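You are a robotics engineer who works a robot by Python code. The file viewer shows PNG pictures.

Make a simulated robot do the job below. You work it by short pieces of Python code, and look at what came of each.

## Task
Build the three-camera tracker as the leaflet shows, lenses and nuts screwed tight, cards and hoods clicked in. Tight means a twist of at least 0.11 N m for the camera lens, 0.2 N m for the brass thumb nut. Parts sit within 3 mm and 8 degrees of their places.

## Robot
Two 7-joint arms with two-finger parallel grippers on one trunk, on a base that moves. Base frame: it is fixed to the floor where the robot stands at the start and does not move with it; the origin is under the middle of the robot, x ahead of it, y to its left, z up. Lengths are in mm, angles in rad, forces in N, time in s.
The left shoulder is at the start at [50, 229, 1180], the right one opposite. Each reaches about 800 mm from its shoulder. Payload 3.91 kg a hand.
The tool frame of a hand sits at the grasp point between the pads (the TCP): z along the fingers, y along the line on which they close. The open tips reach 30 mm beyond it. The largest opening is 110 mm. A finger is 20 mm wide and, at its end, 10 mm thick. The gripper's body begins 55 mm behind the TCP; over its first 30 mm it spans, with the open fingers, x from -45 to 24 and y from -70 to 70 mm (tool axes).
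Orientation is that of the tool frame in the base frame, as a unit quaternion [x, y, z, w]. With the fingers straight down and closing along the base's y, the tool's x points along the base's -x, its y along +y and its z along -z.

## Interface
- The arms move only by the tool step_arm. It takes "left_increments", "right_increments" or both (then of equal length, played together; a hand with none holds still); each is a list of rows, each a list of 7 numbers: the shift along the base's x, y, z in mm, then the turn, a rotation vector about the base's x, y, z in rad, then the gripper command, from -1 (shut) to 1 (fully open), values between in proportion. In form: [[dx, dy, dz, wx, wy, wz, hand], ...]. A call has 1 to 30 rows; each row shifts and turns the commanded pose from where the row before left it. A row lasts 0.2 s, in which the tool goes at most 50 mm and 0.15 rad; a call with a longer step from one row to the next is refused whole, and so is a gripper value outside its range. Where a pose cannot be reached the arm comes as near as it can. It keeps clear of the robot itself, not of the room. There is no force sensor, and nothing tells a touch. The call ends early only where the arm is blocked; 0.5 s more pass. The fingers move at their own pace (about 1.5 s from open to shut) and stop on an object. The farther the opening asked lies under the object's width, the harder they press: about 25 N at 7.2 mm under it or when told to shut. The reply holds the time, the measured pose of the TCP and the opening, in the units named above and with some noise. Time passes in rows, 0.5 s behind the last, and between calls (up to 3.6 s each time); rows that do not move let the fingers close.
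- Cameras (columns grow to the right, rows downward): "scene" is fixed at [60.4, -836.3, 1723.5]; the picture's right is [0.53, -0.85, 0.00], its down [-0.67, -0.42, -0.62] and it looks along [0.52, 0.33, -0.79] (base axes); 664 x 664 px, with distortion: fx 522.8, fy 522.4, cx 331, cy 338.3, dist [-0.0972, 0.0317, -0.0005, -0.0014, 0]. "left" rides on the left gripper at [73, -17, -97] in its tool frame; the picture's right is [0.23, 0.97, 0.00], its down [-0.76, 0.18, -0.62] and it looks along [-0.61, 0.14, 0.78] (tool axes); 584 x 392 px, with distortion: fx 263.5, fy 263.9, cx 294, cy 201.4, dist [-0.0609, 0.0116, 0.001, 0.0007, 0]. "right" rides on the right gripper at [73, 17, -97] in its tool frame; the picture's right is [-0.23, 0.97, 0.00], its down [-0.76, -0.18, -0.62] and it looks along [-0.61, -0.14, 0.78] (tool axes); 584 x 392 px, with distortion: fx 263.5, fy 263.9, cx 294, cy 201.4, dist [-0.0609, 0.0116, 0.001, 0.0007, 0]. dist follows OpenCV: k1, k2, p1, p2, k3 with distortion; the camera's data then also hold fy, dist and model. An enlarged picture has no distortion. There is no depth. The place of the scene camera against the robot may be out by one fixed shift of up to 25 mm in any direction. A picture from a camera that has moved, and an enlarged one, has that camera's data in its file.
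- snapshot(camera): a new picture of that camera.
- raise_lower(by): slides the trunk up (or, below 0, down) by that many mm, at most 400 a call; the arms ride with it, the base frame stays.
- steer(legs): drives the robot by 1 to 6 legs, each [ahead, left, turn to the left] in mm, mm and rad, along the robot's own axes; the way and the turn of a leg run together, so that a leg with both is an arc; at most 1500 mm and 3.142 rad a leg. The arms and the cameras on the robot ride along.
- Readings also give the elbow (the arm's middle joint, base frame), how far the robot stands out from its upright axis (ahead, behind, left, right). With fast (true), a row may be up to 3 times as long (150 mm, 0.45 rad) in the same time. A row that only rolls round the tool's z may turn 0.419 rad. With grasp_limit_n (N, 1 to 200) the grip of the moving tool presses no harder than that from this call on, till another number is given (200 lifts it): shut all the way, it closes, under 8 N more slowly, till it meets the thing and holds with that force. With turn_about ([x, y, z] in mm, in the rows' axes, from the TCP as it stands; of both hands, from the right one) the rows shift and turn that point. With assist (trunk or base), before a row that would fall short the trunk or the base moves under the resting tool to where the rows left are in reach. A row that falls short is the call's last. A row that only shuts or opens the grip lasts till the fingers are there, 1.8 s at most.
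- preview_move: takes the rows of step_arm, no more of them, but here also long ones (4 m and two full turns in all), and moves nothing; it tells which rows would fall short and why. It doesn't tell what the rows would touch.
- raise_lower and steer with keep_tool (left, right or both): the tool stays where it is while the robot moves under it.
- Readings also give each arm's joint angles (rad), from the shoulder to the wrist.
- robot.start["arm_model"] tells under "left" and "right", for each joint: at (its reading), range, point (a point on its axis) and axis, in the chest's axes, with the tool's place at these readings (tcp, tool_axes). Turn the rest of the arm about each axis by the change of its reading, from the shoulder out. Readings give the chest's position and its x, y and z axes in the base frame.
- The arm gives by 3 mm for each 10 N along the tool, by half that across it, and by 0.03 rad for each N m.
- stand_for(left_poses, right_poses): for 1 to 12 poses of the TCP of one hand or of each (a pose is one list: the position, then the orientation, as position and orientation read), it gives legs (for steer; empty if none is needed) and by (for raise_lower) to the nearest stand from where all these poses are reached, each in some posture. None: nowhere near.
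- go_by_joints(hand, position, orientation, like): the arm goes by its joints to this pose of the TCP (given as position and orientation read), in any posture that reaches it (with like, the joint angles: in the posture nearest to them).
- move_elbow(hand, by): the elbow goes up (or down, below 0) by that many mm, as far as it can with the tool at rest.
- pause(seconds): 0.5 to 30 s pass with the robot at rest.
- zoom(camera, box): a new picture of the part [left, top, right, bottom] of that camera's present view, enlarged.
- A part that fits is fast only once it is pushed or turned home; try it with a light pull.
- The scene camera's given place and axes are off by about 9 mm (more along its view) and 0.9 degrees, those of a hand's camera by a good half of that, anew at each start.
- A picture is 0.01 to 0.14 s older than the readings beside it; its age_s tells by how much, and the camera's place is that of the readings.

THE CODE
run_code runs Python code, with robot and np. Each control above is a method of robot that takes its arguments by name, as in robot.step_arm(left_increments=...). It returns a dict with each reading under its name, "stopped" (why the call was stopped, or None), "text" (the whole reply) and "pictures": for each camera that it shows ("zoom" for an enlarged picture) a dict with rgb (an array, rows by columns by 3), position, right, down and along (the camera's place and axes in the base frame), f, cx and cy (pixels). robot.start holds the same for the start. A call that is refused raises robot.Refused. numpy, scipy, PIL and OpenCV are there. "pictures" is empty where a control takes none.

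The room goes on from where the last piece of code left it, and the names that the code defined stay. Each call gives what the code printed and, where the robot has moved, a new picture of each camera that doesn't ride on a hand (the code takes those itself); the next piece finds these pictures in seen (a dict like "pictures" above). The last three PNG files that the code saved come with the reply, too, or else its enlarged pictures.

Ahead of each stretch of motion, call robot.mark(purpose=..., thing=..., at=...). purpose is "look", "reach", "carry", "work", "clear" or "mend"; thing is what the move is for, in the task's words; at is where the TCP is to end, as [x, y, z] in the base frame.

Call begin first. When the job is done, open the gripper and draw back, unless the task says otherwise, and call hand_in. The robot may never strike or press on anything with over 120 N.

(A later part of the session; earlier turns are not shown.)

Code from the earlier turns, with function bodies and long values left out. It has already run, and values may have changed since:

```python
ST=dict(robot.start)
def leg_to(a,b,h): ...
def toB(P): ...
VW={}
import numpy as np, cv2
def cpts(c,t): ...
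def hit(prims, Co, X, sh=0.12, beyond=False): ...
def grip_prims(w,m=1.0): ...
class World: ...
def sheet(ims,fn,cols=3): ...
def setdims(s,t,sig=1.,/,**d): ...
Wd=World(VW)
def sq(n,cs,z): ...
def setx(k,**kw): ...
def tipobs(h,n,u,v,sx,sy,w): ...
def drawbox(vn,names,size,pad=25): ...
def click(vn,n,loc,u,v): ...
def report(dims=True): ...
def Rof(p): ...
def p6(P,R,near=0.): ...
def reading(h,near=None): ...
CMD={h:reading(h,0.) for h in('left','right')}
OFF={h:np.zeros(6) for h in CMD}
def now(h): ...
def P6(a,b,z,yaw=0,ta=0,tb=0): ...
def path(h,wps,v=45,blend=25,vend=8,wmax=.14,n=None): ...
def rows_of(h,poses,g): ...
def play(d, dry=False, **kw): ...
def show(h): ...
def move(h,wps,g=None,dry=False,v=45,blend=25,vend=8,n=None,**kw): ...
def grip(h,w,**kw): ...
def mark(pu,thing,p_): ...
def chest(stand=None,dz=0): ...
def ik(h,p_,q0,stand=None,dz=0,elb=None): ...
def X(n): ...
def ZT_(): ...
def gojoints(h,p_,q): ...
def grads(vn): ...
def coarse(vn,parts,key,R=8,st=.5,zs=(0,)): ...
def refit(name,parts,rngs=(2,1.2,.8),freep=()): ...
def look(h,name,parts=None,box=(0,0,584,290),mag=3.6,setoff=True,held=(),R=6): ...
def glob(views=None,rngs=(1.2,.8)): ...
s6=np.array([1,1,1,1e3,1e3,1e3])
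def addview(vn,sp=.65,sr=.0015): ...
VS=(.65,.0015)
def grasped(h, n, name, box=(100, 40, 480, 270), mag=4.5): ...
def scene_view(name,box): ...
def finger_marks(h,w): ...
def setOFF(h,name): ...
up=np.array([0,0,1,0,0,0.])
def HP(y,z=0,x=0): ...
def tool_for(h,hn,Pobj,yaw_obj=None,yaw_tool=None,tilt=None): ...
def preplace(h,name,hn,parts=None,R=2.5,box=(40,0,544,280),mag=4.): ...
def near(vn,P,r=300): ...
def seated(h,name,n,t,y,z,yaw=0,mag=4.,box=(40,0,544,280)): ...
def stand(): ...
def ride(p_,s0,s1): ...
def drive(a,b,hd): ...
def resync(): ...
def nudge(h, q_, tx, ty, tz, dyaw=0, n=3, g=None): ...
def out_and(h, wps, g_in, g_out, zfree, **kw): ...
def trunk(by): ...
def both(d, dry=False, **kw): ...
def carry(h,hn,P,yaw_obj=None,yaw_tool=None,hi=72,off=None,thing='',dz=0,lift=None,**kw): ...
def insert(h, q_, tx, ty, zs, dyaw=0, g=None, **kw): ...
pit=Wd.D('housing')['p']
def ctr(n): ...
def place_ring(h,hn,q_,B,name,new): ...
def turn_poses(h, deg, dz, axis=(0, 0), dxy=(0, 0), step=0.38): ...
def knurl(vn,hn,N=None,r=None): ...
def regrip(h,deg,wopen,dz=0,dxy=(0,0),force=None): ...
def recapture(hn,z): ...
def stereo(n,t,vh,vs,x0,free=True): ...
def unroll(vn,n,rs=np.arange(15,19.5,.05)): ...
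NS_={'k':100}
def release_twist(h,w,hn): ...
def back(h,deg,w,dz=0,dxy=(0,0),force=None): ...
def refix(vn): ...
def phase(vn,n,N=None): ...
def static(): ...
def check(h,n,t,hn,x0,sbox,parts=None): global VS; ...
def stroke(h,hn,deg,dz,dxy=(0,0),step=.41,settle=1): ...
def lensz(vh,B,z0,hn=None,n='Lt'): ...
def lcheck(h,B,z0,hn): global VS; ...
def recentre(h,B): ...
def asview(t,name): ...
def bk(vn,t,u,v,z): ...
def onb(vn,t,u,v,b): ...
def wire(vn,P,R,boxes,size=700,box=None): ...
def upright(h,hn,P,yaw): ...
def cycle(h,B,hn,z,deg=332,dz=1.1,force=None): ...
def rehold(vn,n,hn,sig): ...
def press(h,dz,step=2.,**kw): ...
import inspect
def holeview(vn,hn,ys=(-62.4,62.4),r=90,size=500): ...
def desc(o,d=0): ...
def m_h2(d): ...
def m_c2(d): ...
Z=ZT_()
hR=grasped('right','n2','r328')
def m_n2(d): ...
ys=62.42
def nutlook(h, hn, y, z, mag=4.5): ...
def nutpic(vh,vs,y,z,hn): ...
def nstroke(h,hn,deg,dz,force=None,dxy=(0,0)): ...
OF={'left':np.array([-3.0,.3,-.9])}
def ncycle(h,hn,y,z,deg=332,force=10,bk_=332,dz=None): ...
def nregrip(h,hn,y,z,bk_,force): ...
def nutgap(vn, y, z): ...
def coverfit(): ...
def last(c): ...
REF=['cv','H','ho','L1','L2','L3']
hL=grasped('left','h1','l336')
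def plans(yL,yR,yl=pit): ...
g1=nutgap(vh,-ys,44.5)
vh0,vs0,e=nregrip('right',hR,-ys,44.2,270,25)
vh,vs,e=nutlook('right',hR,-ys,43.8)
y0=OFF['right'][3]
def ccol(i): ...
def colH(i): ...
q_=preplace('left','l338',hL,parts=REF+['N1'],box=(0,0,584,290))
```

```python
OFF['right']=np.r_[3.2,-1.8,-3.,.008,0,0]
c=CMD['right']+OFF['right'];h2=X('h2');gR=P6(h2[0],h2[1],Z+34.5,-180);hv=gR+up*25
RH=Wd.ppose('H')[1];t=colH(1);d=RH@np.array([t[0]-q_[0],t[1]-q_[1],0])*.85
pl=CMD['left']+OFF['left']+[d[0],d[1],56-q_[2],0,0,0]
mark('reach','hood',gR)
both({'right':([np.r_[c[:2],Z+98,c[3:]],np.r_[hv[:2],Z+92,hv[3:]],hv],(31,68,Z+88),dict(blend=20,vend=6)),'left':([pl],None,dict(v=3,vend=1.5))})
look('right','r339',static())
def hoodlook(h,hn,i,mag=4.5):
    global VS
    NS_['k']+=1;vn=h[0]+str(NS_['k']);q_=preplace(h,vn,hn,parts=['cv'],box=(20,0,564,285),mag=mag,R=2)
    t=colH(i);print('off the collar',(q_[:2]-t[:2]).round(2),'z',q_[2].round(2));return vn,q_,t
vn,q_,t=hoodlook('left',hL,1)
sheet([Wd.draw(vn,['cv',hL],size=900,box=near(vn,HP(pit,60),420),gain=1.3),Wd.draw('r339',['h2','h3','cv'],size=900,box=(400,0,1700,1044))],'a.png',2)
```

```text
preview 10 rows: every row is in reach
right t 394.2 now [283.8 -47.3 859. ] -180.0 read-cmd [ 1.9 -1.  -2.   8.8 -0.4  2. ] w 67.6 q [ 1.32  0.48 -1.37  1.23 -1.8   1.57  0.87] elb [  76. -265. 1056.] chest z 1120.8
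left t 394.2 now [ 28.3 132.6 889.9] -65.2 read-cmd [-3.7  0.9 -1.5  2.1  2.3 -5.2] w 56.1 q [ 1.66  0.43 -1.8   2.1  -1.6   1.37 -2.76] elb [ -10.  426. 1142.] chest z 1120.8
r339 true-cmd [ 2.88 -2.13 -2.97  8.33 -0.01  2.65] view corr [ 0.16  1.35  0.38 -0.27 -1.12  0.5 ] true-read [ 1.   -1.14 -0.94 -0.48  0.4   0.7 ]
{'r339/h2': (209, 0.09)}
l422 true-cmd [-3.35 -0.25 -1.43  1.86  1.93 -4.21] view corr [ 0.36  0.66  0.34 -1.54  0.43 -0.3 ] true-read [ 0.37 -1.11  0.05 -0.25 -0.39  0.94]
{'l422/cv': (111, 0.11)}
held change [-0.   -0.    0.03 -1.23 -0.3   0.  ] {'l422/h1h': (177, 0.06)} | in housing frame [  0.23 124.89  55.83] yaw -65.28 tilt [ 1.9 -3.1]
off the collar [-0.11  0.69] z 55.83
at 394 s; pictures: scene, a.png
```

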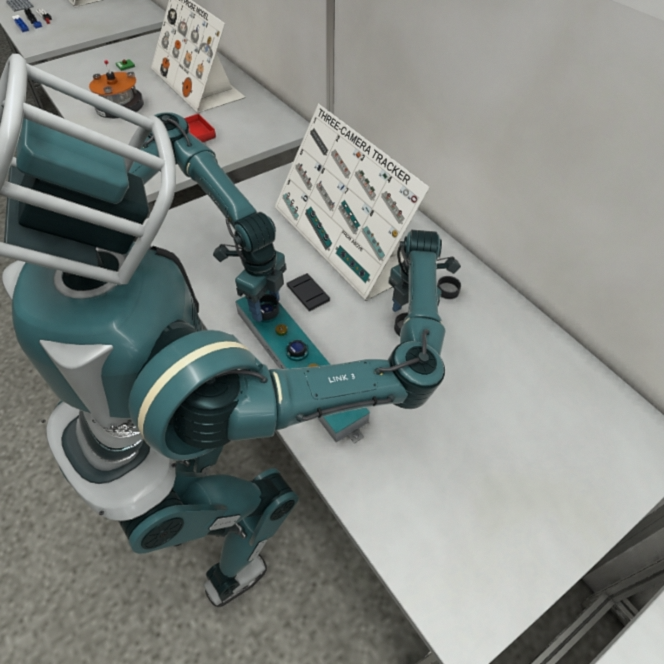

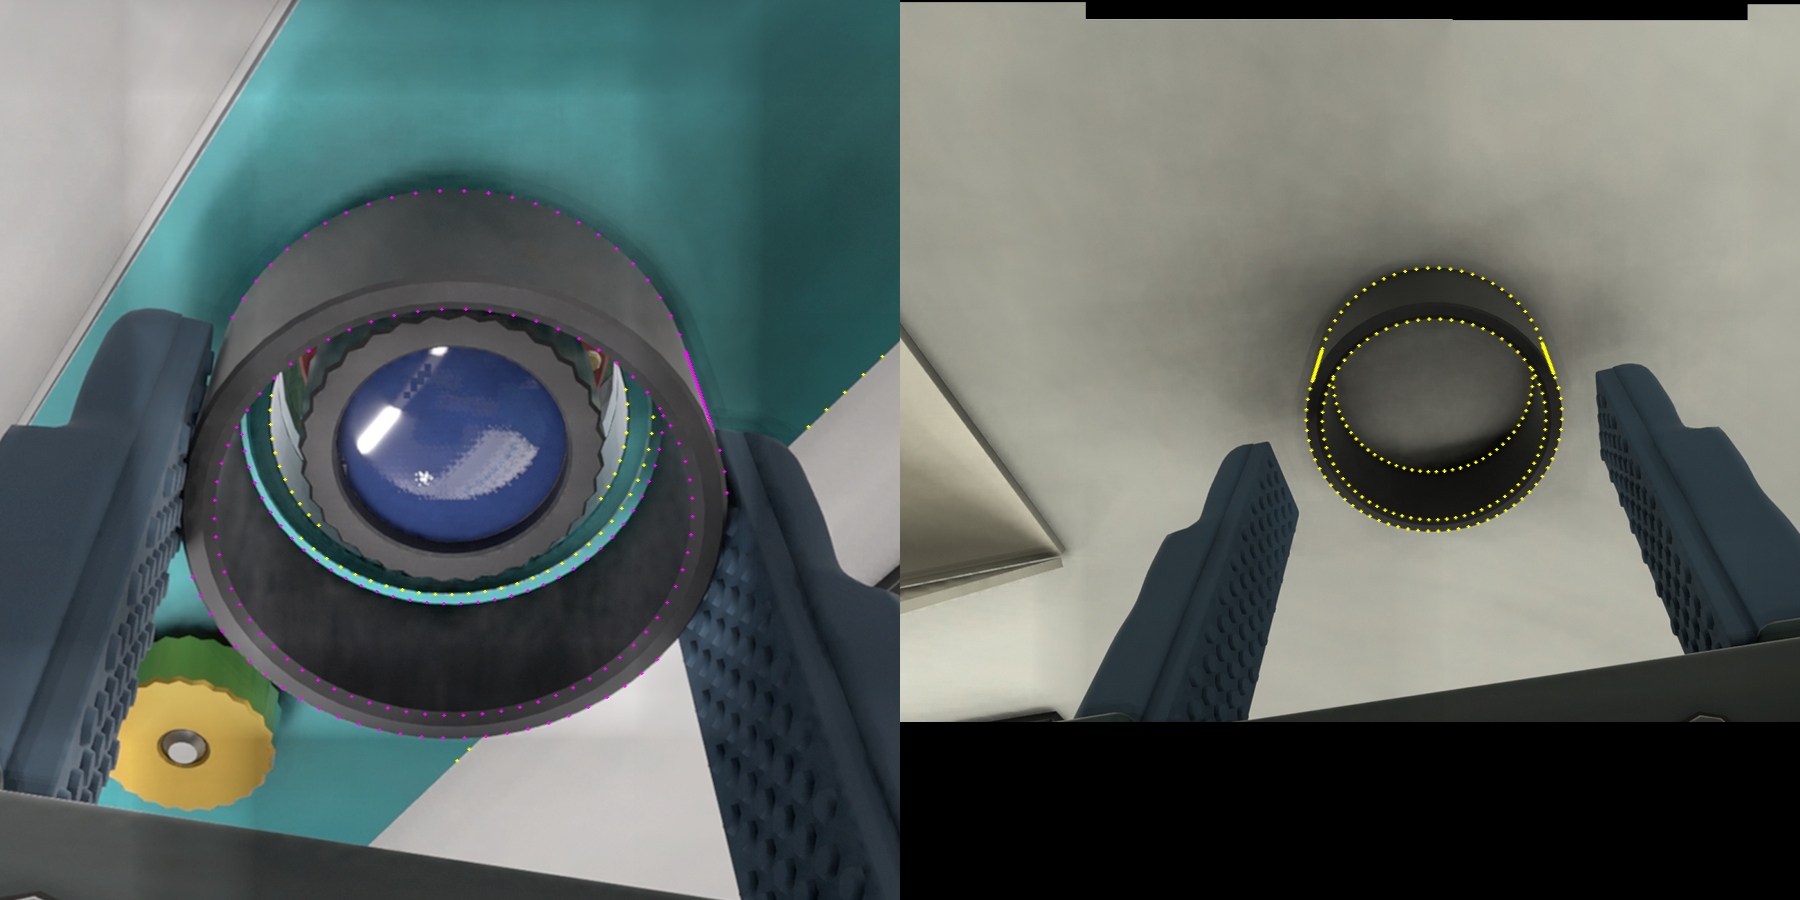

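```python
d=RH@np.array([t[0]-q_[0],t[1]-q_[1],0])*.85;c=CMD['left'].copy()
pl=[c+[d[0],d[1],z-q_[2],0,0,0] for z in(55.3,54.4,53.3,52,50.5)]
mark('work','hood',now('left')-up*12)
play({'left':(pl,None),'right':(path('right',[gR],v=9,vend=3),68)})
grip('right',0,grasp_limit_n=8)
hR=grasped('right','h2','r340')
vn,q_,t=hoodlook('left',hL,1)
sheet([Wd.draw(vn,['cv',hL],size=700,box=near(vn,HP(pit,60),420),gain=1.3),Wd.draw('r340',['h2g'],size=700,pad=80,gain=1.5)],'a.png',2)
```

```text
left t 395.4 now [ 28.3 132.9 884.3] -65.2 read-cmd [-3.7 -0.8 -0.3  2.1 -1.  -8.2] w 56.1 q [ 1.65  0.43 -1.8   2.1  -1.62  1.36 -2.75] elb [  -6.  428. 1139.] chest z 1120.8
right t 395.4 now [283.8 -47.3 834. ] -180.0 read-cmd [ 3.5 -2.  -2.7  9.1 -0.4  2. ] w 67.6 q [ 1.28  0.46 -1.39  1.2  -1.83  1.52  0.86] elb [  73. -262. 1045.] chest z 1120.8
right t 396.8 now [283.8 -47.3 834. ] -180.0 read-cmd [ 3.1 -2.  -4.1  9.1 -0.4  2. ] w 56.2 q [ 1.28  0.46 -1.39  1.2  -1.83  1.52  0.85] elb [  73. -260. 1042.] chest z 1120.8
r340 true-cmd [ 3.43 -1.98 -4.02  9.37  0.52  2.74] view corr [-0.42 -0.05 -1.14 -1.08 -1.14 -0.23] true-read [ 0.38 -0.    0.08  0.23  0.93  0.78]
{'r340/h2g': (172, 0.08)}
held h2h [  0.371   0.003 -33.448   0.519   2.737   0.   ] moved by [0.088 0.162 0.    0.    0.    0.   ]
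l423 true-cmd [-3.58 -0.19 -1.89  0.95 -0.07 -7.95] view corr [ 0.01  0.27  0.48 -1.91  0.57 -0.84] true-read [ 0.16  0.53 -1.44 -1.16  0.89  0.24]
{'l423/cv': (84, 0.05)}
held change [ 0.02 -0.02 -0.21 -1.08 -1.38  0.  ] {'l423/h1h': (139, 0.1)} | in housing frame [  0.22 124.28  49.83] yaw -65.33 tilt [-1.8 -6.5]
off the collar [-0.12  0.08] z 49.83
at 397 s; pictures: scene, a.png
```

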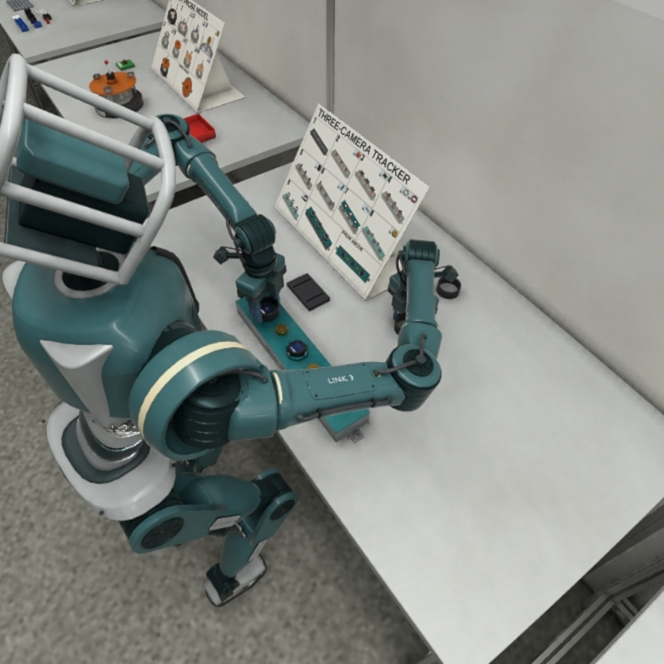

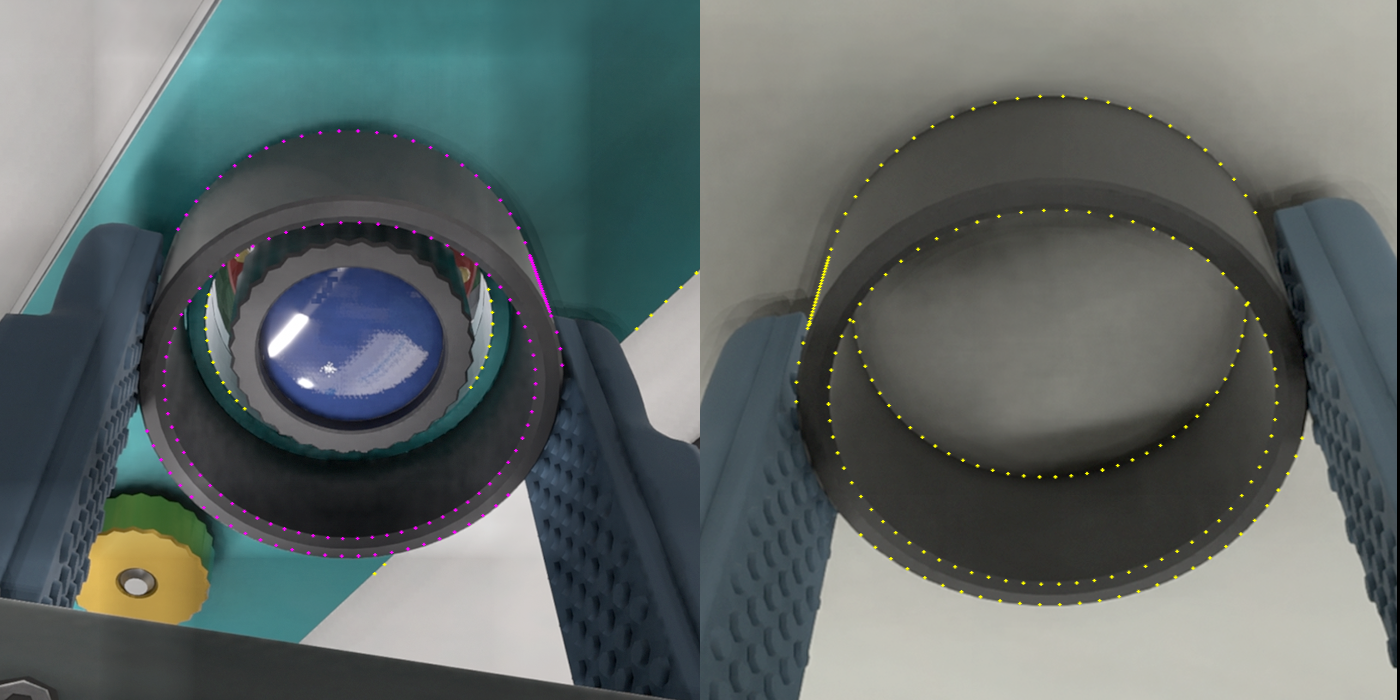

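```python
press('left',12.5,2.5,grasp_limit_n=25)
vn,q_,t=hoodlook('left',hL,1)
NS_['k']+=1;vs='s%d'%NS_['k'];scene_view(vs,(246,288,290,332))
sheet([Wd.draw(vn,['cv',hL],size=700,box=near(vn,HP(pit,52),420),gain=1.3),Wd.draw(vs,[],size=700,box=(0,0,664,664))],'a.png',2)
```

```text
left t 398.0 now [ 28.1 132.9 871.4] -65.2 read-cmd [-3.1 -0.1  5.4  2.1  0.5 -4.4] w 55.4 q [ 1.63  0.43 -1.81  2.08 -1.63  1.36 -2.76] elb [  -6.  425. 1136.] chest z 1121.1
l424 true-cmd [-3.01 -0.59  5.06  2.35  0.48 -2.22] view corr [-1.87  0.85  0.24 -1.42 -0.47 -1.54] true-read [ 0.13 -0.47 -0.39  0.24  0.02  2.23]
{'l424/cv': (112, 0.08)}
held change [-0.02  0.01 -0.07  0.68  3.53  0.  ] {'l424/h1h': (114, 0.13)} | in housing frame [  0.6  123.91  44.21] yaw -65.25 tilt [2.2 0.1]
off the collar [ 0.26 -0.29] z 44.21
at 398 s; pictures: scene, a.png
```

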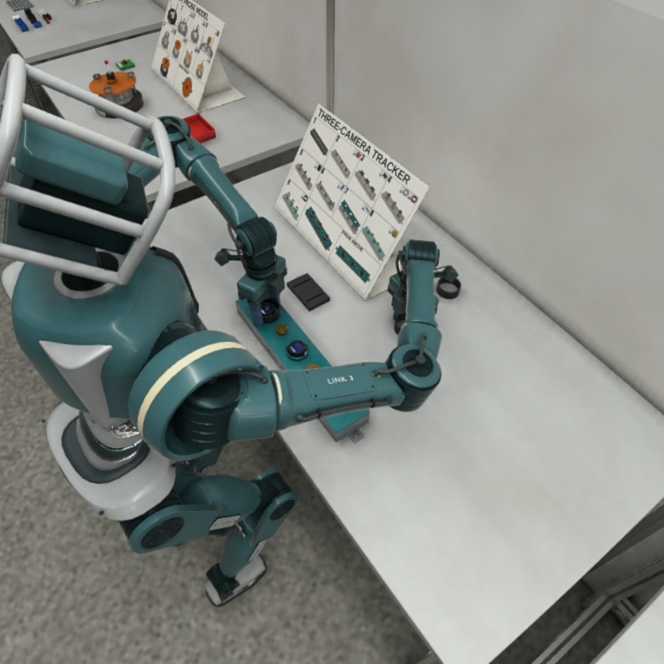

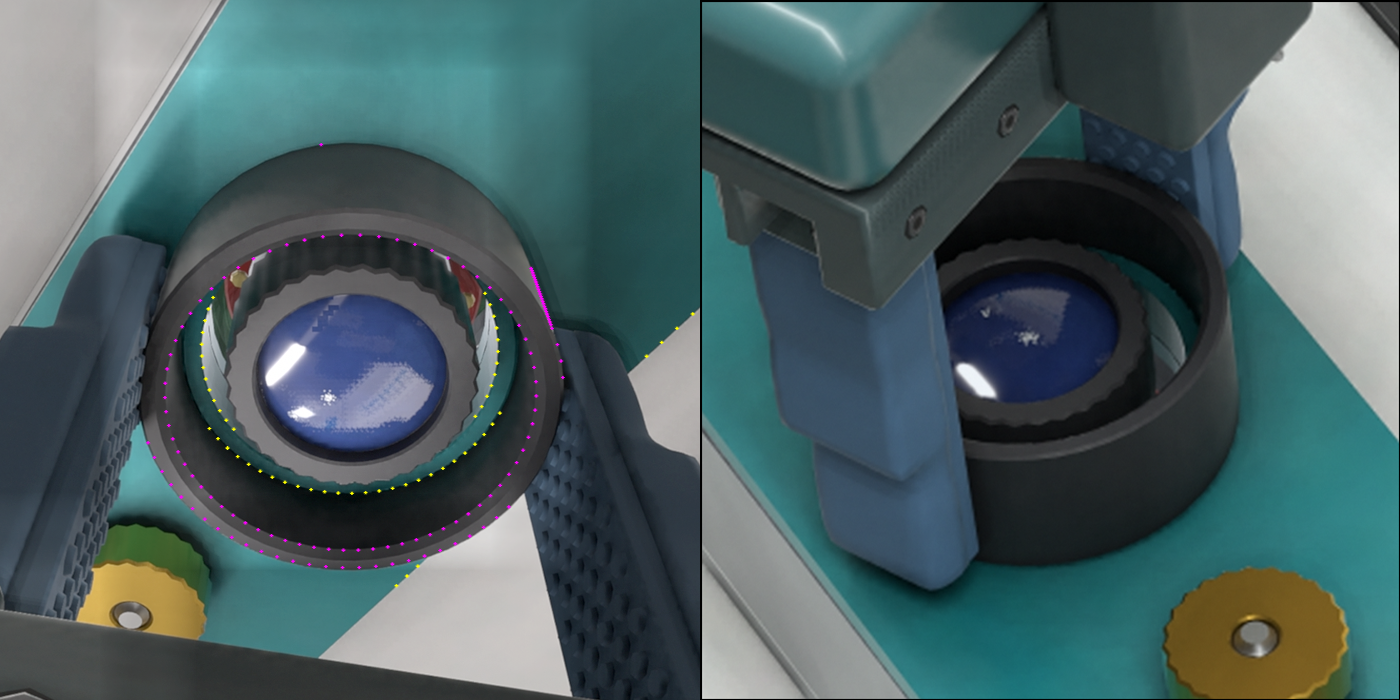

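```python
press('left',-8.8,3)
vn,q_,t=hoodlook('left',hL,1)
NS_['k']+=1;vs2='s%d'%NS_['k'];scene_view(vs2,(246,288,290,332))
sheet([Wd.draw(vs,[],size=700,box=(0,0,664,664)),Wd.draw(vs2,[],size=700,box=(0,0,664,664))],'a.png',2)
```

```text
left t 398.8 now [ 28.7 132.5 887.1] -65.2 read-cmd [-3.1 -0.1 -3.4  2.1 -0.7 -1.9] w 55.4 q [ 1.63  0.43 -1.81  2.09 -1.63  1.36 -2.76] elb [  -6.  425. 1136.] chest z 1119.7
l426 true-cmd [-2.95 -0.57 -3.69  2.57 -0.33 -0.67] view corr [-1.78  0.91  0.28 -1.68  0.5  -1.64] true-read [ 0.18 -0.45 -0.34  0.46  0.38  1.2 ]
{'l426/cv': (113, 0.09)}
held change [ 0.02  0.02 -0.02  0.17  0.18  0.  ] {'l426/h1h': (126, 0.12)} | in housing frame [  0.62 123.9   44.24] yaw -65.24 tilt [1.6 1.6]
off the collar [ 0.29 -0.3 ] z 44.24
at 399 s; pictures: scene, a.png
```

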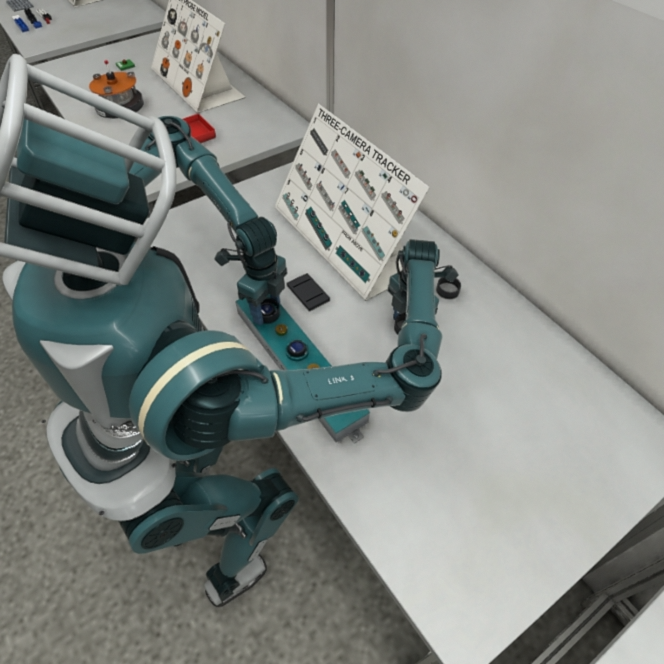

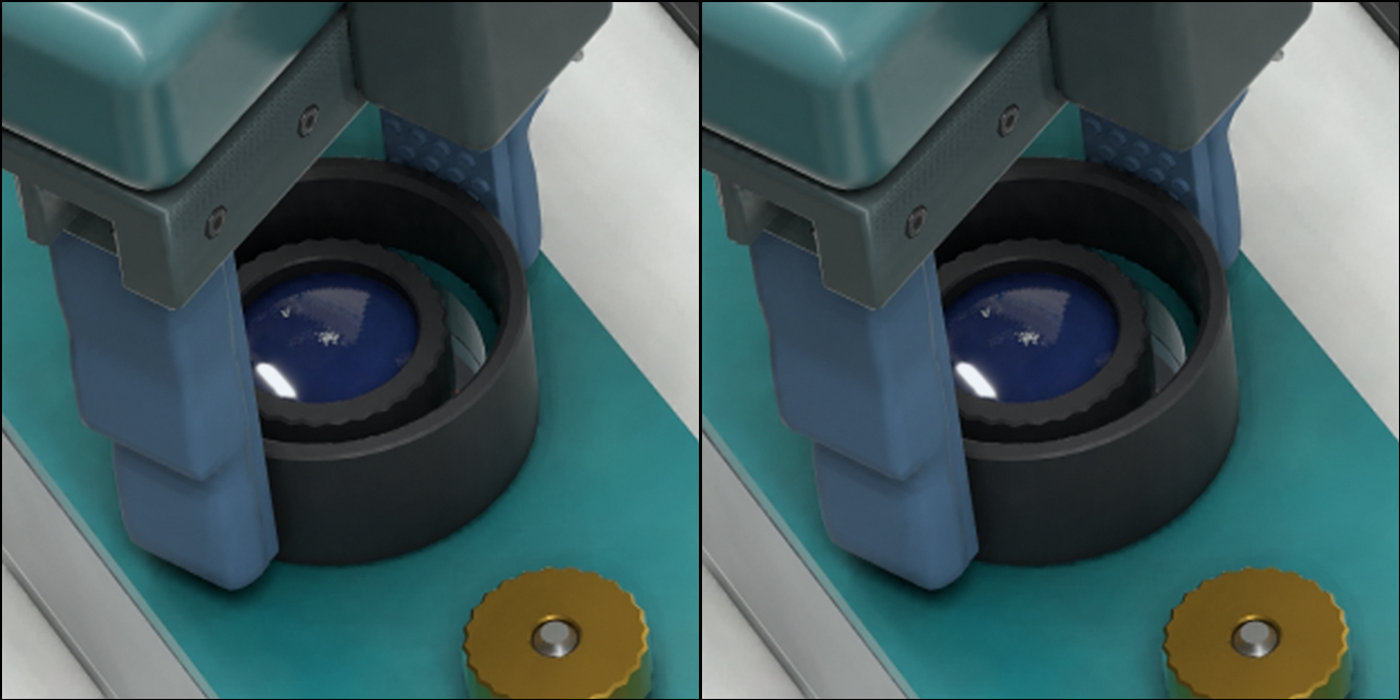

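```python
def addhood(n,i): Wd.parts[n]=dict(t='hood',frame='H',on=True);Wd.add('pose:'+n,[*colH(i)[:2],43.85,0,0,0],[.3,.3,.5,.003,.003,1e-5])
addhood('K1',1);Wd.parts['h2']['on']=False
OFF['left']=np.r_[-3.2,-.3,-1.4,.002,0,0];OFF['right']=np.r_[3.2,-1.8,-3.,.009,0,0]
park=P6(10,290,Z+130,-45)
mark('clear','hood',park)
grip('left',66)
cl=CMD['left']+OFF['left'];cr=CMD['right']+OFF['right']
P=ccol(-1);P[2]=Z+56.5;pr=tool_for('right',hR,P,yaw_tool=-np.pi,tilt=[0,0])
mark('carry','hood',pr-up*12.7)
both({'left':([cl+up*42,park],66,dict(blend=18,vend=8)),'right':([cr+up*62,pr+up*17,pr],None,dict(blend=16,v=42,vend=4))})
vn,q_,t=hoodlook('right',hR,-1)
sheet([Wd.draw(vn,['cv',hR],size=900,box=near(vn,HP(-pit,60),520),gain=1.3)],'a.png',1)
```

```text
left t 399.6 now [ 28.5 132.8 880.7] -65.2 read-cmd [-3.8  1.  -2.3  2.1 -0.7 -1.9] w 66.5 q [ 1.64  0.43 -1.81  2.09 -1.62  1.36 -2.76] elb [  -6.  426. 1136.] chest z 1120.7
preview 13 rows: every row is in reach
left t 402.7 now [ 10.  290.  929.5] -45.0 read-cmd [-3.7  0.7 -1.9  7.3 -0.7 -3.9] w 66.5 q [ 1.75  1.02 -1.78  2.29 -1.54  1.46 -2.8 ] elb [-139.  552. 1150.] chest z 1121.1
right t 402.7 now [  28.  -117.   889.5] -180.0 read-cmd [ 2.6 -0.7 -4.3  9.8 -0.4  2. ] w 56.2 q [ 1.2   1.05 -1.36  2.41 -1.76  1.63  1.47] elb [ -24. -414. 1065.] chest z 1121.1
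r428 true-cmd [ 2.64 -1.8  -3.23  9.31  1.04  3.14] view corr [-0.26  0.77  0.52 -2.31 -0.49  0.2 ] true-read [ 0.02 -1.13  1.04 -0.51  1.46  1.18]
{'r428/cv': (252, 0.06)}
held change [ 0.02 -0.    0.11 -0.57 -2.77  0.  ] {'r428/h2h': (176, 0.05)} | in housing frame [  -1.58 -125.72   56.38] yaw 179.92 tilt [1.1 3.2]
off the collar [-0.68  0.04] z 56.38
at 403 s; pictures: scene, a.png
```

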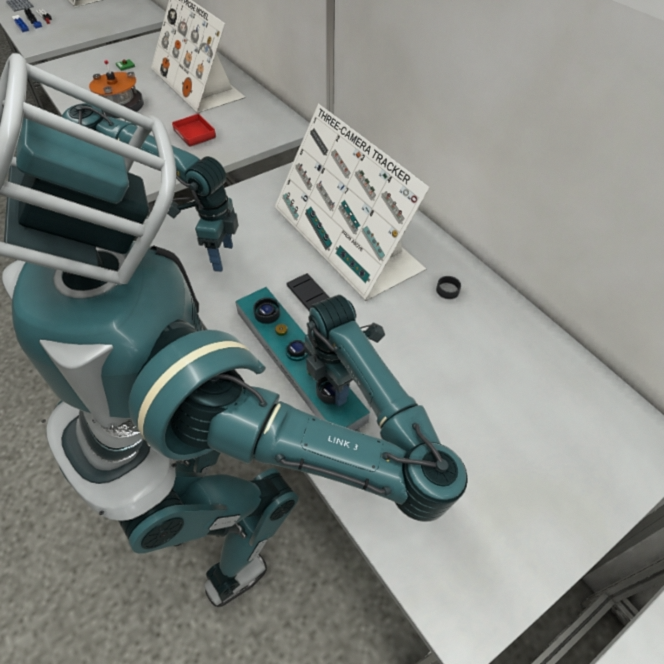

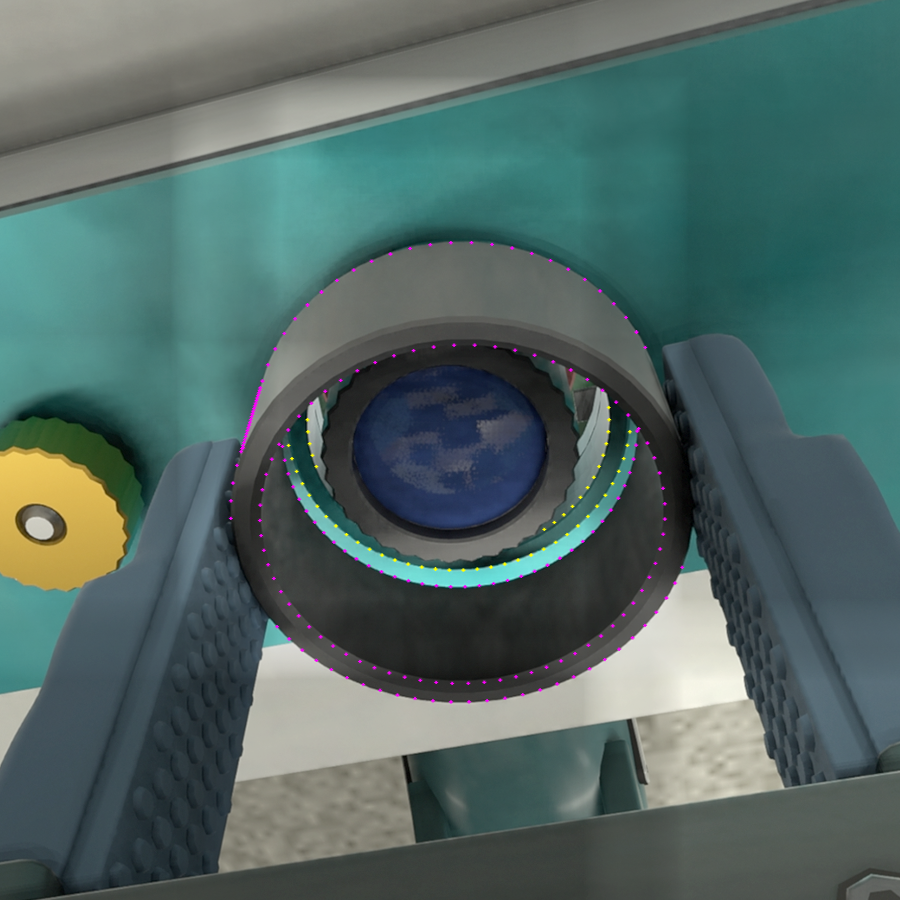

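```python
def hoodon(h,q_,t,gain=.8):
    d=RH@np.array([t[0]-q_[0],t[1]-q_[1],0])*gain;c=CMD[h].copy()
    play({h:([c+[d[0],d[1],z-q_[2],0,0,0] for z in(55.5,54.4,53.3,52,50.5)],None)})
mark('work','hood',now('right')-up*12.5)
hoodon('right',q_,t)
vn,q_,t=hoodlook('right',hR,-1)
sheet([Wd.draw(vn,['cv',hR],size=700,box=near(vn,HP(-pit,56),450),gain=1.3)],'a.png',1)
```

```text
right t 403.9 now [  27.9 -117.   883.4] -180.0 read-cmd [ 3.1 -1.9 -3.8 11.8 -0.4  2. ] w 56.2 q [ 1.19  1.05 -1.36  2.41 -1.78  1.62  1.47] elb [ -22. -414. 1061.] chest z 1121.1
r429 true-cmd [ 3.23 -1.94 -2.86 10.72  1.21  2.26] view corr [-0.08  1.15  0.93 -1.33 -0.01  0.76] true-read [ 0.14  0.01  0.94 -1.05  1.62  0.31]
{'r429/cv': (220, 0.02)}
held change [-0.05  0.02 -0.04  0.28  2.18  0.  ] {'r429/h2h': (137, 0.08)} | in housing frame [  -0.36 -125.9    50.83] yaw 180.0 tilt [1.  0.1]
off the collar [ 0.53 -0.14] z 50.83
at 404 s; pictures: scene, a.png
```

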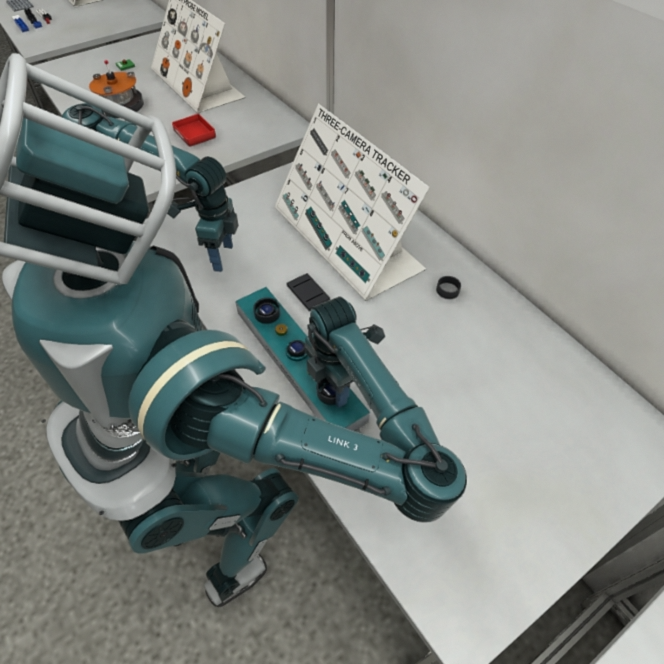

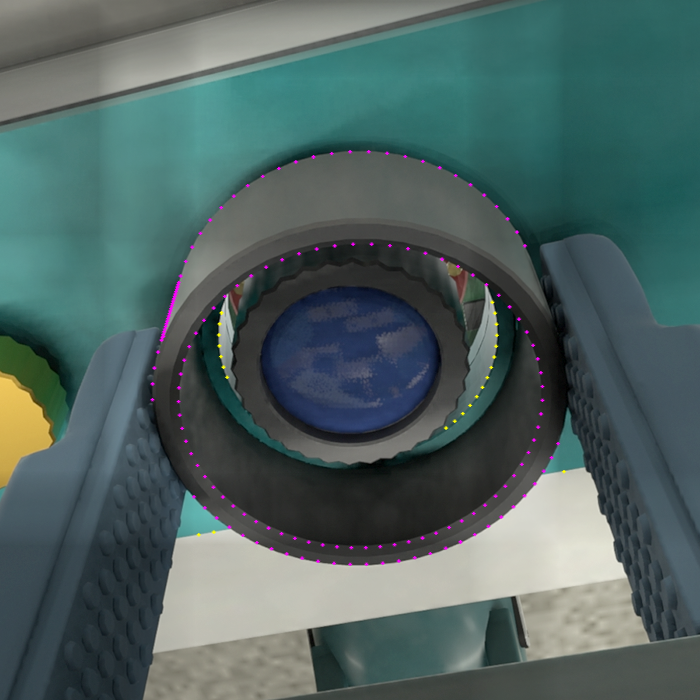

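```python
c=CMD['right'].copy();D=q_[2]-43.8+6.8
play({'right':([c+[-.3,0,-D*(i+1)/5,0,0,0] for i in range(5)],None)},grasp_limit_n=25)
vn,q_,t=hoodlook('right',hR,-1);z1=q_[2];f1=OFF['right'][2]
im1=Wd.draw(vn,['cv',hR],size=600,box=near(vn,HP(-pit,52),450),gain=1.3)
assert z1<44.9
press('right',-(f1+3.1+2.2),3.2)
vn,q_,t=hoodlook('right',hR,-1)
sheet([im1,Wd.draw(vn,['cv',hR],size=600,box=near(vn,HP(-pit,52),450),gain=1.3)],'a.png',2)
```

```text
right t 405.1 now [  28.2 -117.2  869.9] -179.9 read-cmd [ 3.4 -0.7  5.1 11.8 -0.4  2. ] w 55.8 q [ 1.18  1.05 -1.37  2.4  -1.8   1.61  1.46] elb [ -24. -412. 1062.] chest z 1121.9
r430 true-cmd [ 3.08 -1.81  5.03 10.91  1.52  2.14] view corr [-0.65  0.15  0.19 -2.28  0.16  0.72] true-read [-0.32 -1.07 -0.1  -0.86  1.94  0.18]
{'r430/cv': (226, 0.03)}
held change [ 0.04 -0.01 -0.04  0.71 -0.6   0.  ] {'r430/h2h': (134, 0.1)} | in housing frame [  -0.85 -125.75   44.85] yaw -179.99 tilt [0.6 0.6]
off the collar [0.05 0.01] z 44.85
right t 406.1 now [  28.1 -117.   888.1] -179.9 read-cmd [ 3.4 -0.8 -5.2 11.8 -0.4  2. ] w 55.5 q [ 1.18  1.05 -1.37  2.41 -1.8   1.61  1.46] elb [ -24. -412. 1062.] chest z 1121.5
r431 true-cmd [ 3.11 -1.82 -5.31 10.57  1.81  2.19] view corr [-0.71  0.13  0.24 -2.39 -0.27  0.61] true-read [-0.33 -1.   -0.1  -1.2   2.22  0.23]
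{'r431/cv': (225, 0.02)}
held change [ 0.01 -0.   -0.01  0.39  0.15  0.  ] {'r431/h2h': (133, 0.11)} | in housing frame [  -0.83 -125.75   44.84] yaw 179.99 tilt [0.5 0.5]
off the collar [0.07 0.  ] z 44.84
at 406 s; pictures: scene, a.png
```

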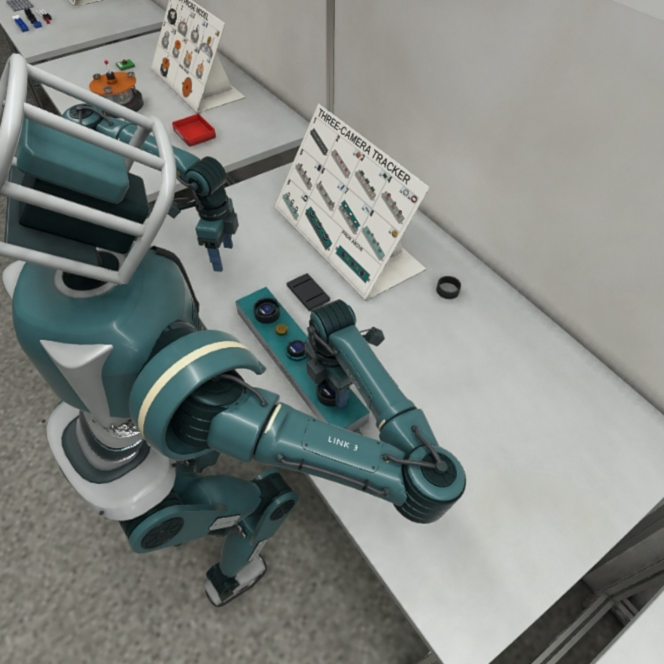

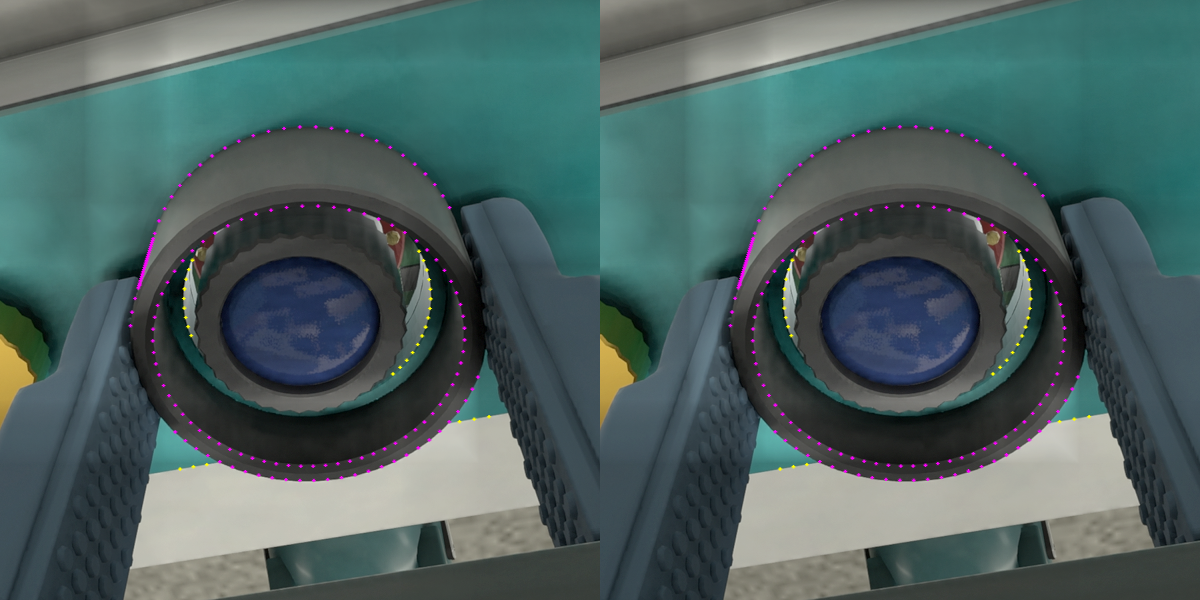

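```python
def hoodz(n,i,box,grips=()):
    NS_['k']+=1;vs='s%d'%NS_['k'];scene_view(vs,box);VW[vs]['grips']=list(grips);on=Wd.parts.get(n,{}).get('on',False)
    Wd.parts[n]=dict(t='hood',frame='H',on=on);Wd.add('pose:'+n,[*colH(i)[:2],44.4,0,0,0],[.25,.25,2,.003,.003,1e-5])
    for rng in(1.3,.8,.5):
        Wd.measure(vs,n,rng,occ=['H',n]);Wd.solve(free=['pose:'+n],keys=[(vs,n)],it=2,cs=rng)
    print(n,(Wd.x['pose:'+n]*s6).round(2),colH(i).round(2),Wd.stat([(vs,n)]));Wd.blocks.pop((vs,n));return Wd.draw(vs,[n,'cv'],size=700,box=(0,0,664,664),gain=1.4)
a=hoodz('K1',1,(244,288,290,334));b=hoodz('K3',-1,(307,367,353,413),[(*Wd.tool(vn),55.5)])
sheet([a,b],'a.png',2)
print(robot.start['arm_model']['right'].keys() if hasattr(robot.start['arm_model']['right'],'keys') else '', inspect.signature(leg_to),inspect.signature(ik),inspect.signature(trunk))
print(robot.pause.__name__ if False else '', ST.get('text','')[:1500] if isinstance(ST,dict) else ST)
```

```text
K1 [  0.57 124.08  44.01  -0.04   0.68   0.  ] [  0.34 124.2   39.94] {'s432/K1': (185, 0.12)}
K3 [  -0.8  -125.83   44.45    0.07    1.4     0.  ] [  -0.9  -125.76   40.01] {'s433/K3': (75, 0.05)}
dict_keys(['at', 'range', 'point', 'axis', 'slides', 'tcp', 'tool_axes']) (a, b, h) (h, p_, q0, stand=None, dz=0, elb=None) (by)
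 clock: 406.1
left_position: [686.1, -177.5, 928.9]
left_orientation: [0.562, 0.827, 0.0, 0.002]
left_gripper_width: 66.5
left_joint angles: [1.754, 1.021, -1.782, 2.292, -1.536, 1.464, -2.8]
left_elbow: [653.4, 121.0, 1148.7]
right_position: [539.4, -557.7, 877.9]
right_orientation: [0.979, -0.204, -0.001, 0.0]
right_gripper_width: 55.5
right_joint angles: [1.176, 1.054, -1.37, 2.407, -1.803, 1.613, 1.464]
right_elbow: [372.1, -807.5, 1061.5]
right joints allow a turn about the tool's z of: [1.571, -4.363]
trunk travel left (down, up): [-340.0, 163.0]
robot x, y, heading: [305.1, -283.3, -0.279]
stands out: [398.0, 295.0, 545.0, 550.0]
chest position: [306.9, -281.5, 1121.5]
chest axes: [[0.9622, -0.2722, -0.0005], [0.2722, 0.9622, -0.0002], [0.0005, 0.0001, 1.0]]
at 406 s; pictures: a.png
```

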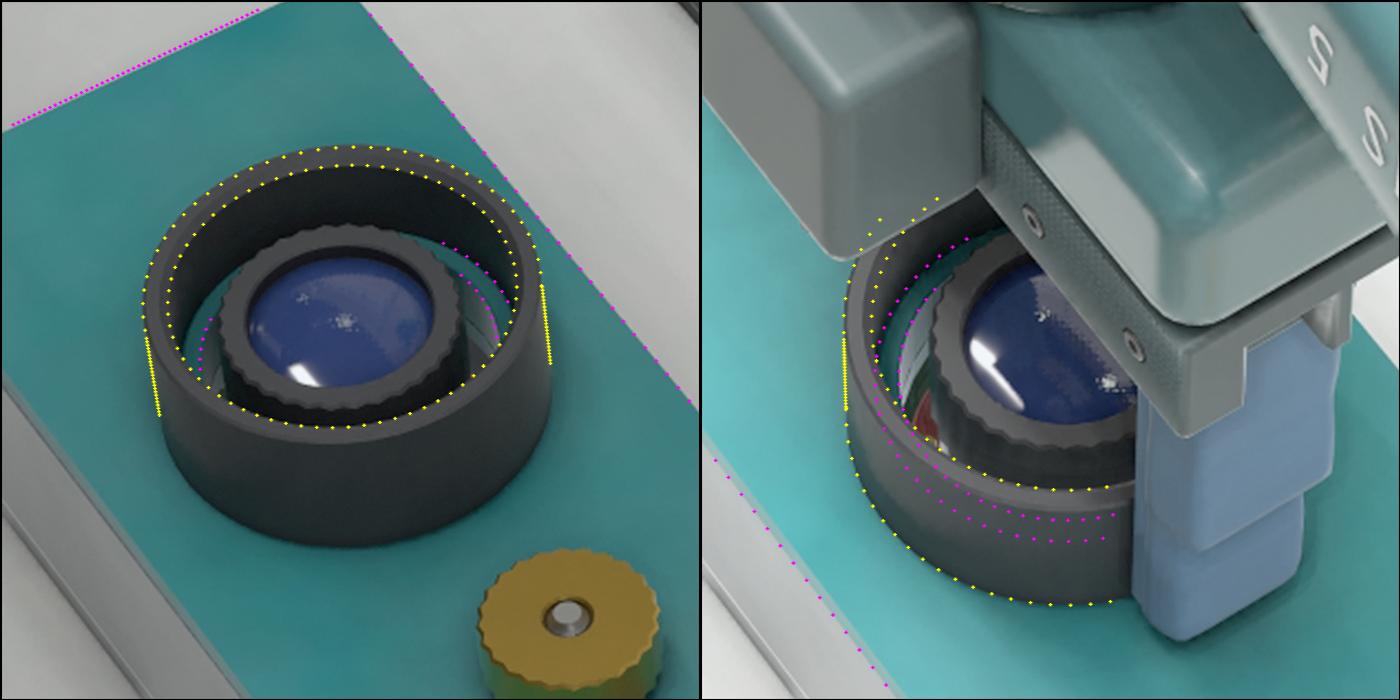

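```python
from scipy.spatial.transform import Rotation as Rot
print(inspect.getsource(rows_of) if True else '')
h3=X('h3')
def bpose(p_):
    R=Rof(p_)
    e=np.eye(3);M=np.stack([toB(e[i])-toB(np.zeros(3)) for i in range(3)],1)
    return [*[float(x) for x in toB(p_[:3])],*[float(x) for x in Rot.from_matrix(M@R).as_quat()]]
print(np.round(bpose(reading('right')),3))
for yw in(-180,):
    ps=[P6(h3[0],h3[1],Z+34,yw),P6(h3[0],h3[1],Z+75,yw),P6(28,8,Z+112,yw),P6(28,8,Z+70,yw)]
    r=robot.stand_for(right_poses=[bpose(p) for p in ps]);print(r['text'])
for st in((-235,20,15),(-228,35,12),(-240,20,18)):
    th=np.radians(st[2]);sh=np.array(st[:2])+np.array([[np.cos(th),-np.sin(th)],[np.sin(th),np.cos(th)]])@[50,-229]
    print(st,sh,np.linalg.norm(h3[:2]-sh),np.linalg.norm([28,8]-sh),leg_to(*st))
```

```text
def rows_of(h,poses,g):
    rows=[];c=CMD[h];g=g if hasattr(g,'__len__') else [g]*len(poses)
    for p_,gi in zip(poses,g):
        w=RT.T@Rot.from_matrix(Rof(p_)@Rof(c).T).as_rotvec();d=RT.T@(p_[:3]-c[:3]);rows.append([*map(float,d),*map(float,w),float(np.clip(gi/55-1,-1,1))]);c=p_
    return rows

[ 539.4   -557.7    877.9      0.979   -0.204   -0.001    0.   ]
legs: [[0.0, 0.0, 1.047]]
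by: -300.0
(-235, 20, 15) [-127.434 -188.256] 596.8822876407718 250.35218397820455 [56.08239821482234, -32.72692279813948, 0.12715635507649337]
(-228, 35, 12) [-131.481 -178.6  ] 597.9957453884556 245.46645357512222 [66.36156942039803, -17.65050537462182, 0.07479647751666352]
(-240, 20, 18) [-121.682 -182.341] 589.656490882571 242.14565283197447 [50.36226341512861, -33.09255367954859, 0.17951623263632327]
at 406 s; pictures: scene
```

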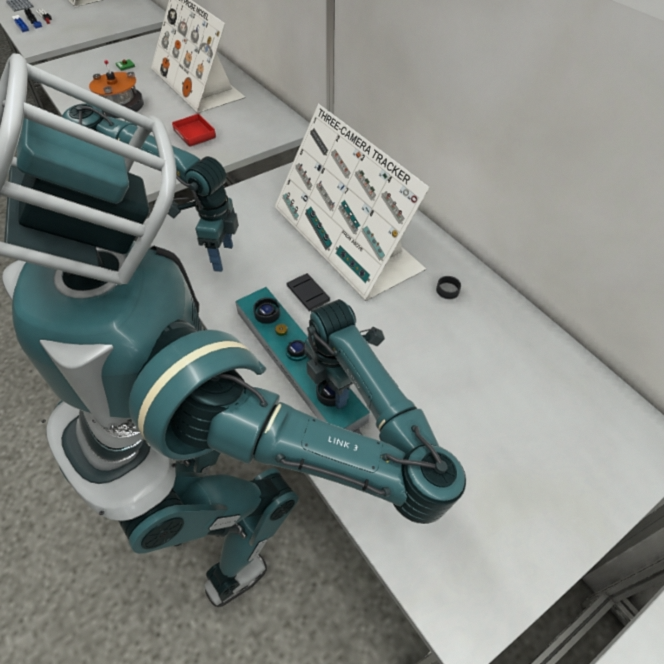

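```python
addhood('K3',-1)
OFF['right']=np.r_[3.1,-1.8,-3.,.01,0,0]
c=CMD['right']+OFF['right'];mark('clear','hood',c+up*32)
grip('right',64)
move('right',[c+up*36+[10,0,0,0,0,0]],g=64,v=20,vend=8)
gR=P6(h3[0],h3[1],Z+34.5,-180);mark('reach','hood',gR)
r=drive(-250,-8,26);print(r['stopped'],r['text'][:200])
a=hoodz('K1',1,(244,288,290,334));b=hoodz('K3',-1,(307,367,353,413))
sheet([a,b],'a.png',2)
```

```text
right t 406.7 now [  28.1 -117.   880.1] -179.9 read-cmd [ 2.5 -2.4 -2.1  9.8 -0.4  2. ] w 63.7 q [ 1.18  1.06 -1.37  2.41 -1.8   1.62  1.46] elb [ -23. -416. 1060.] chest z 1121.9
right t 407.8 now [  38.1 -117.   916.1] -179.9 read-cmd [ 3.4 -1.2 -3.6  9.8  2.   0.4] w 63.7 q [ 1.26  1.04 -1.3   2.39 -1.67  1.68  1.45] elb [ -17. -412. 1072.] chest z 1121.8
STOPPED stopped in leg 1: the robot was blocked (the scanner: something stands in the base's way); the commanded pose is now the measured one
left t 412.7 now [-26.8 320.1 929.5] -29.9 read-cmd [-0.3  0.8 -1.4  7.  -0.2 -4. ] w 66.5 q [ 1.75  1.02 -1.78  2.29 -1.54  1.46 -2.8 ] elb [-238.  533. 1149.] chest z 1121.2
right t 412.7 now [100.4 -65.5 916.1] -165.3 read-cmd [ 5.2 -0.2 -3.4  7.5  0.6  4.4] w 63.7 q [ 1.26  1.04 -1.3   2.39 -1.67  1.68  1.45] elb [ 131. -363. 1072.] chest z 1121.2
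stand [-260.416   -1.609] 22.897859086816844
stopped in leg 1: the robot was blocked (the scanner: something stands in the base's way); the commanded pose is now the measured one clock: 412.7
left_position: [664.1, -135.2, 929.5]
left_orientation: [0.448, 0.894, 0.0, 0.002]
left_gripper_width: 66.5
left_joint angles: [1.754, 1.021, -1.782, 2.292, -1.538, 1.463, -2.8]
left_elbo
K1 [  0.5  124.12  44.32   0.4    0.64   0.  ] [  0.34 124.2   39.94] {'s434/K1': (99, 0.15)}
K3 [  -0.95 -125.71   44.36   -0.43    0.41    0.  ] [  -0.9  -125.76   40.01] {'s435/K3': (16, 0.25)}
at 413 s; pictures: scene, a.png
```

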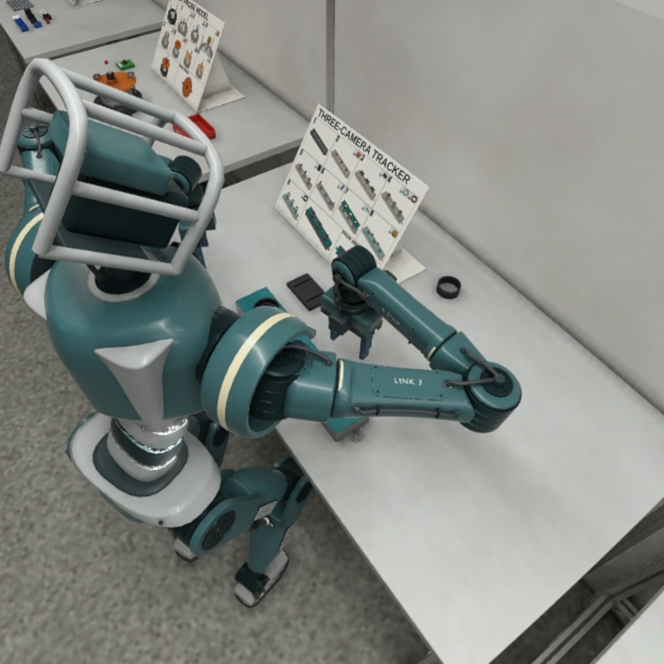

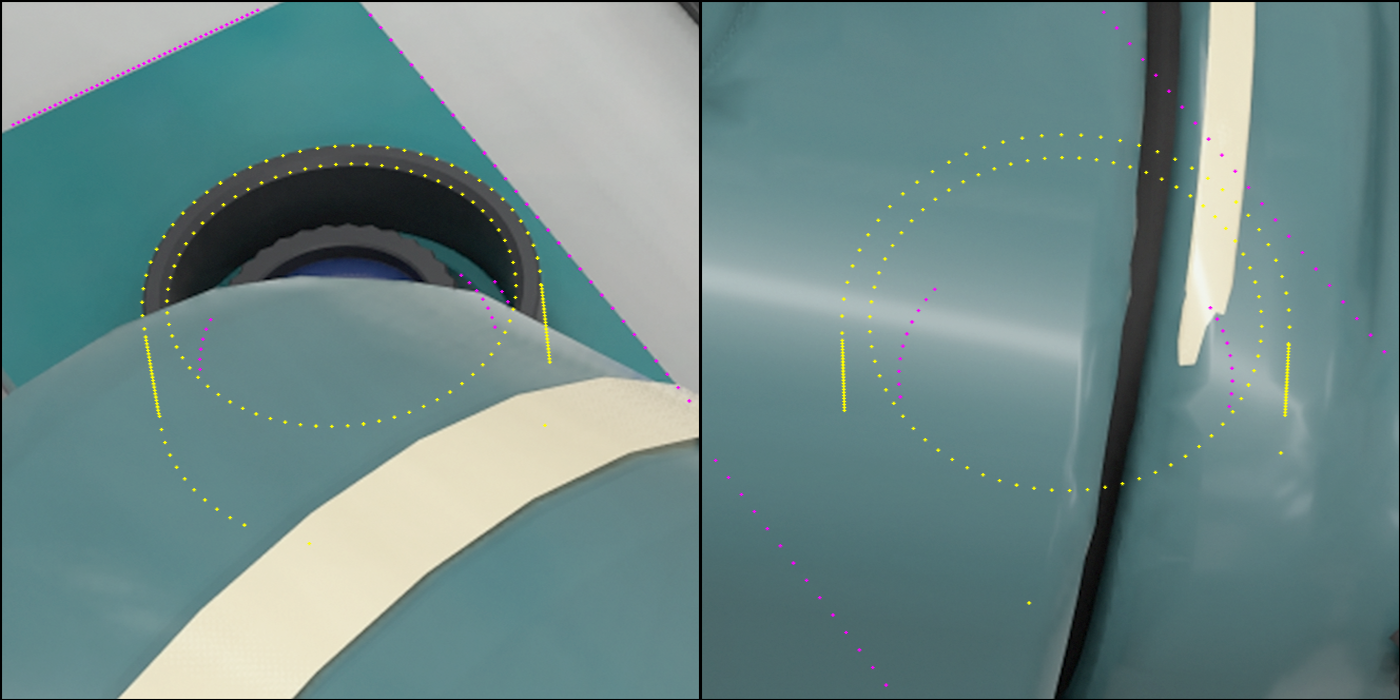

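```python
resync();print(CMD,OFF)
addhood('K1',1);addhood('K3',-1)
c=now('right')
for tau in(0,.05,.09):
    rad=np.radians(17.7);tl=tau*np.array([np.sin(rad),-np.cos(rad)])
    g_=np.r_[h3[:2],Z+34.5,np.radians(-162.3),tl];ax=Rof(g_)[:,2];g_[:2]-=ax[:2]*20
    print(tau,ax.round(3));move('right',[np.r_[g_[:2],Z+85,g_[3:]],g_+up*25,g_],dry=True)
```

```text
{'left': array([-27.193, 320.937, 929.5  ,  -0.515,  -0.   ,  -0.004]), 'right': array([105.651, -65.782, 915.7  ,  -2.878,   0.001,   0.004])} {'left': array([0., 0., 0., 0., 0., 0.]), 'right': array([0., 0., 0., 0., 0., 0.])}
0 [ 0.  0. -1.]
preview 12 rows: every row is in reach
0.05 [ 0.048  0.015 -0.999]
preview 12 rows: every row is in reach
0.09 [ 0.086  0.027 -0.996]
preview 12 rows: every row is in reach
at 413 s; pictures: scene
```

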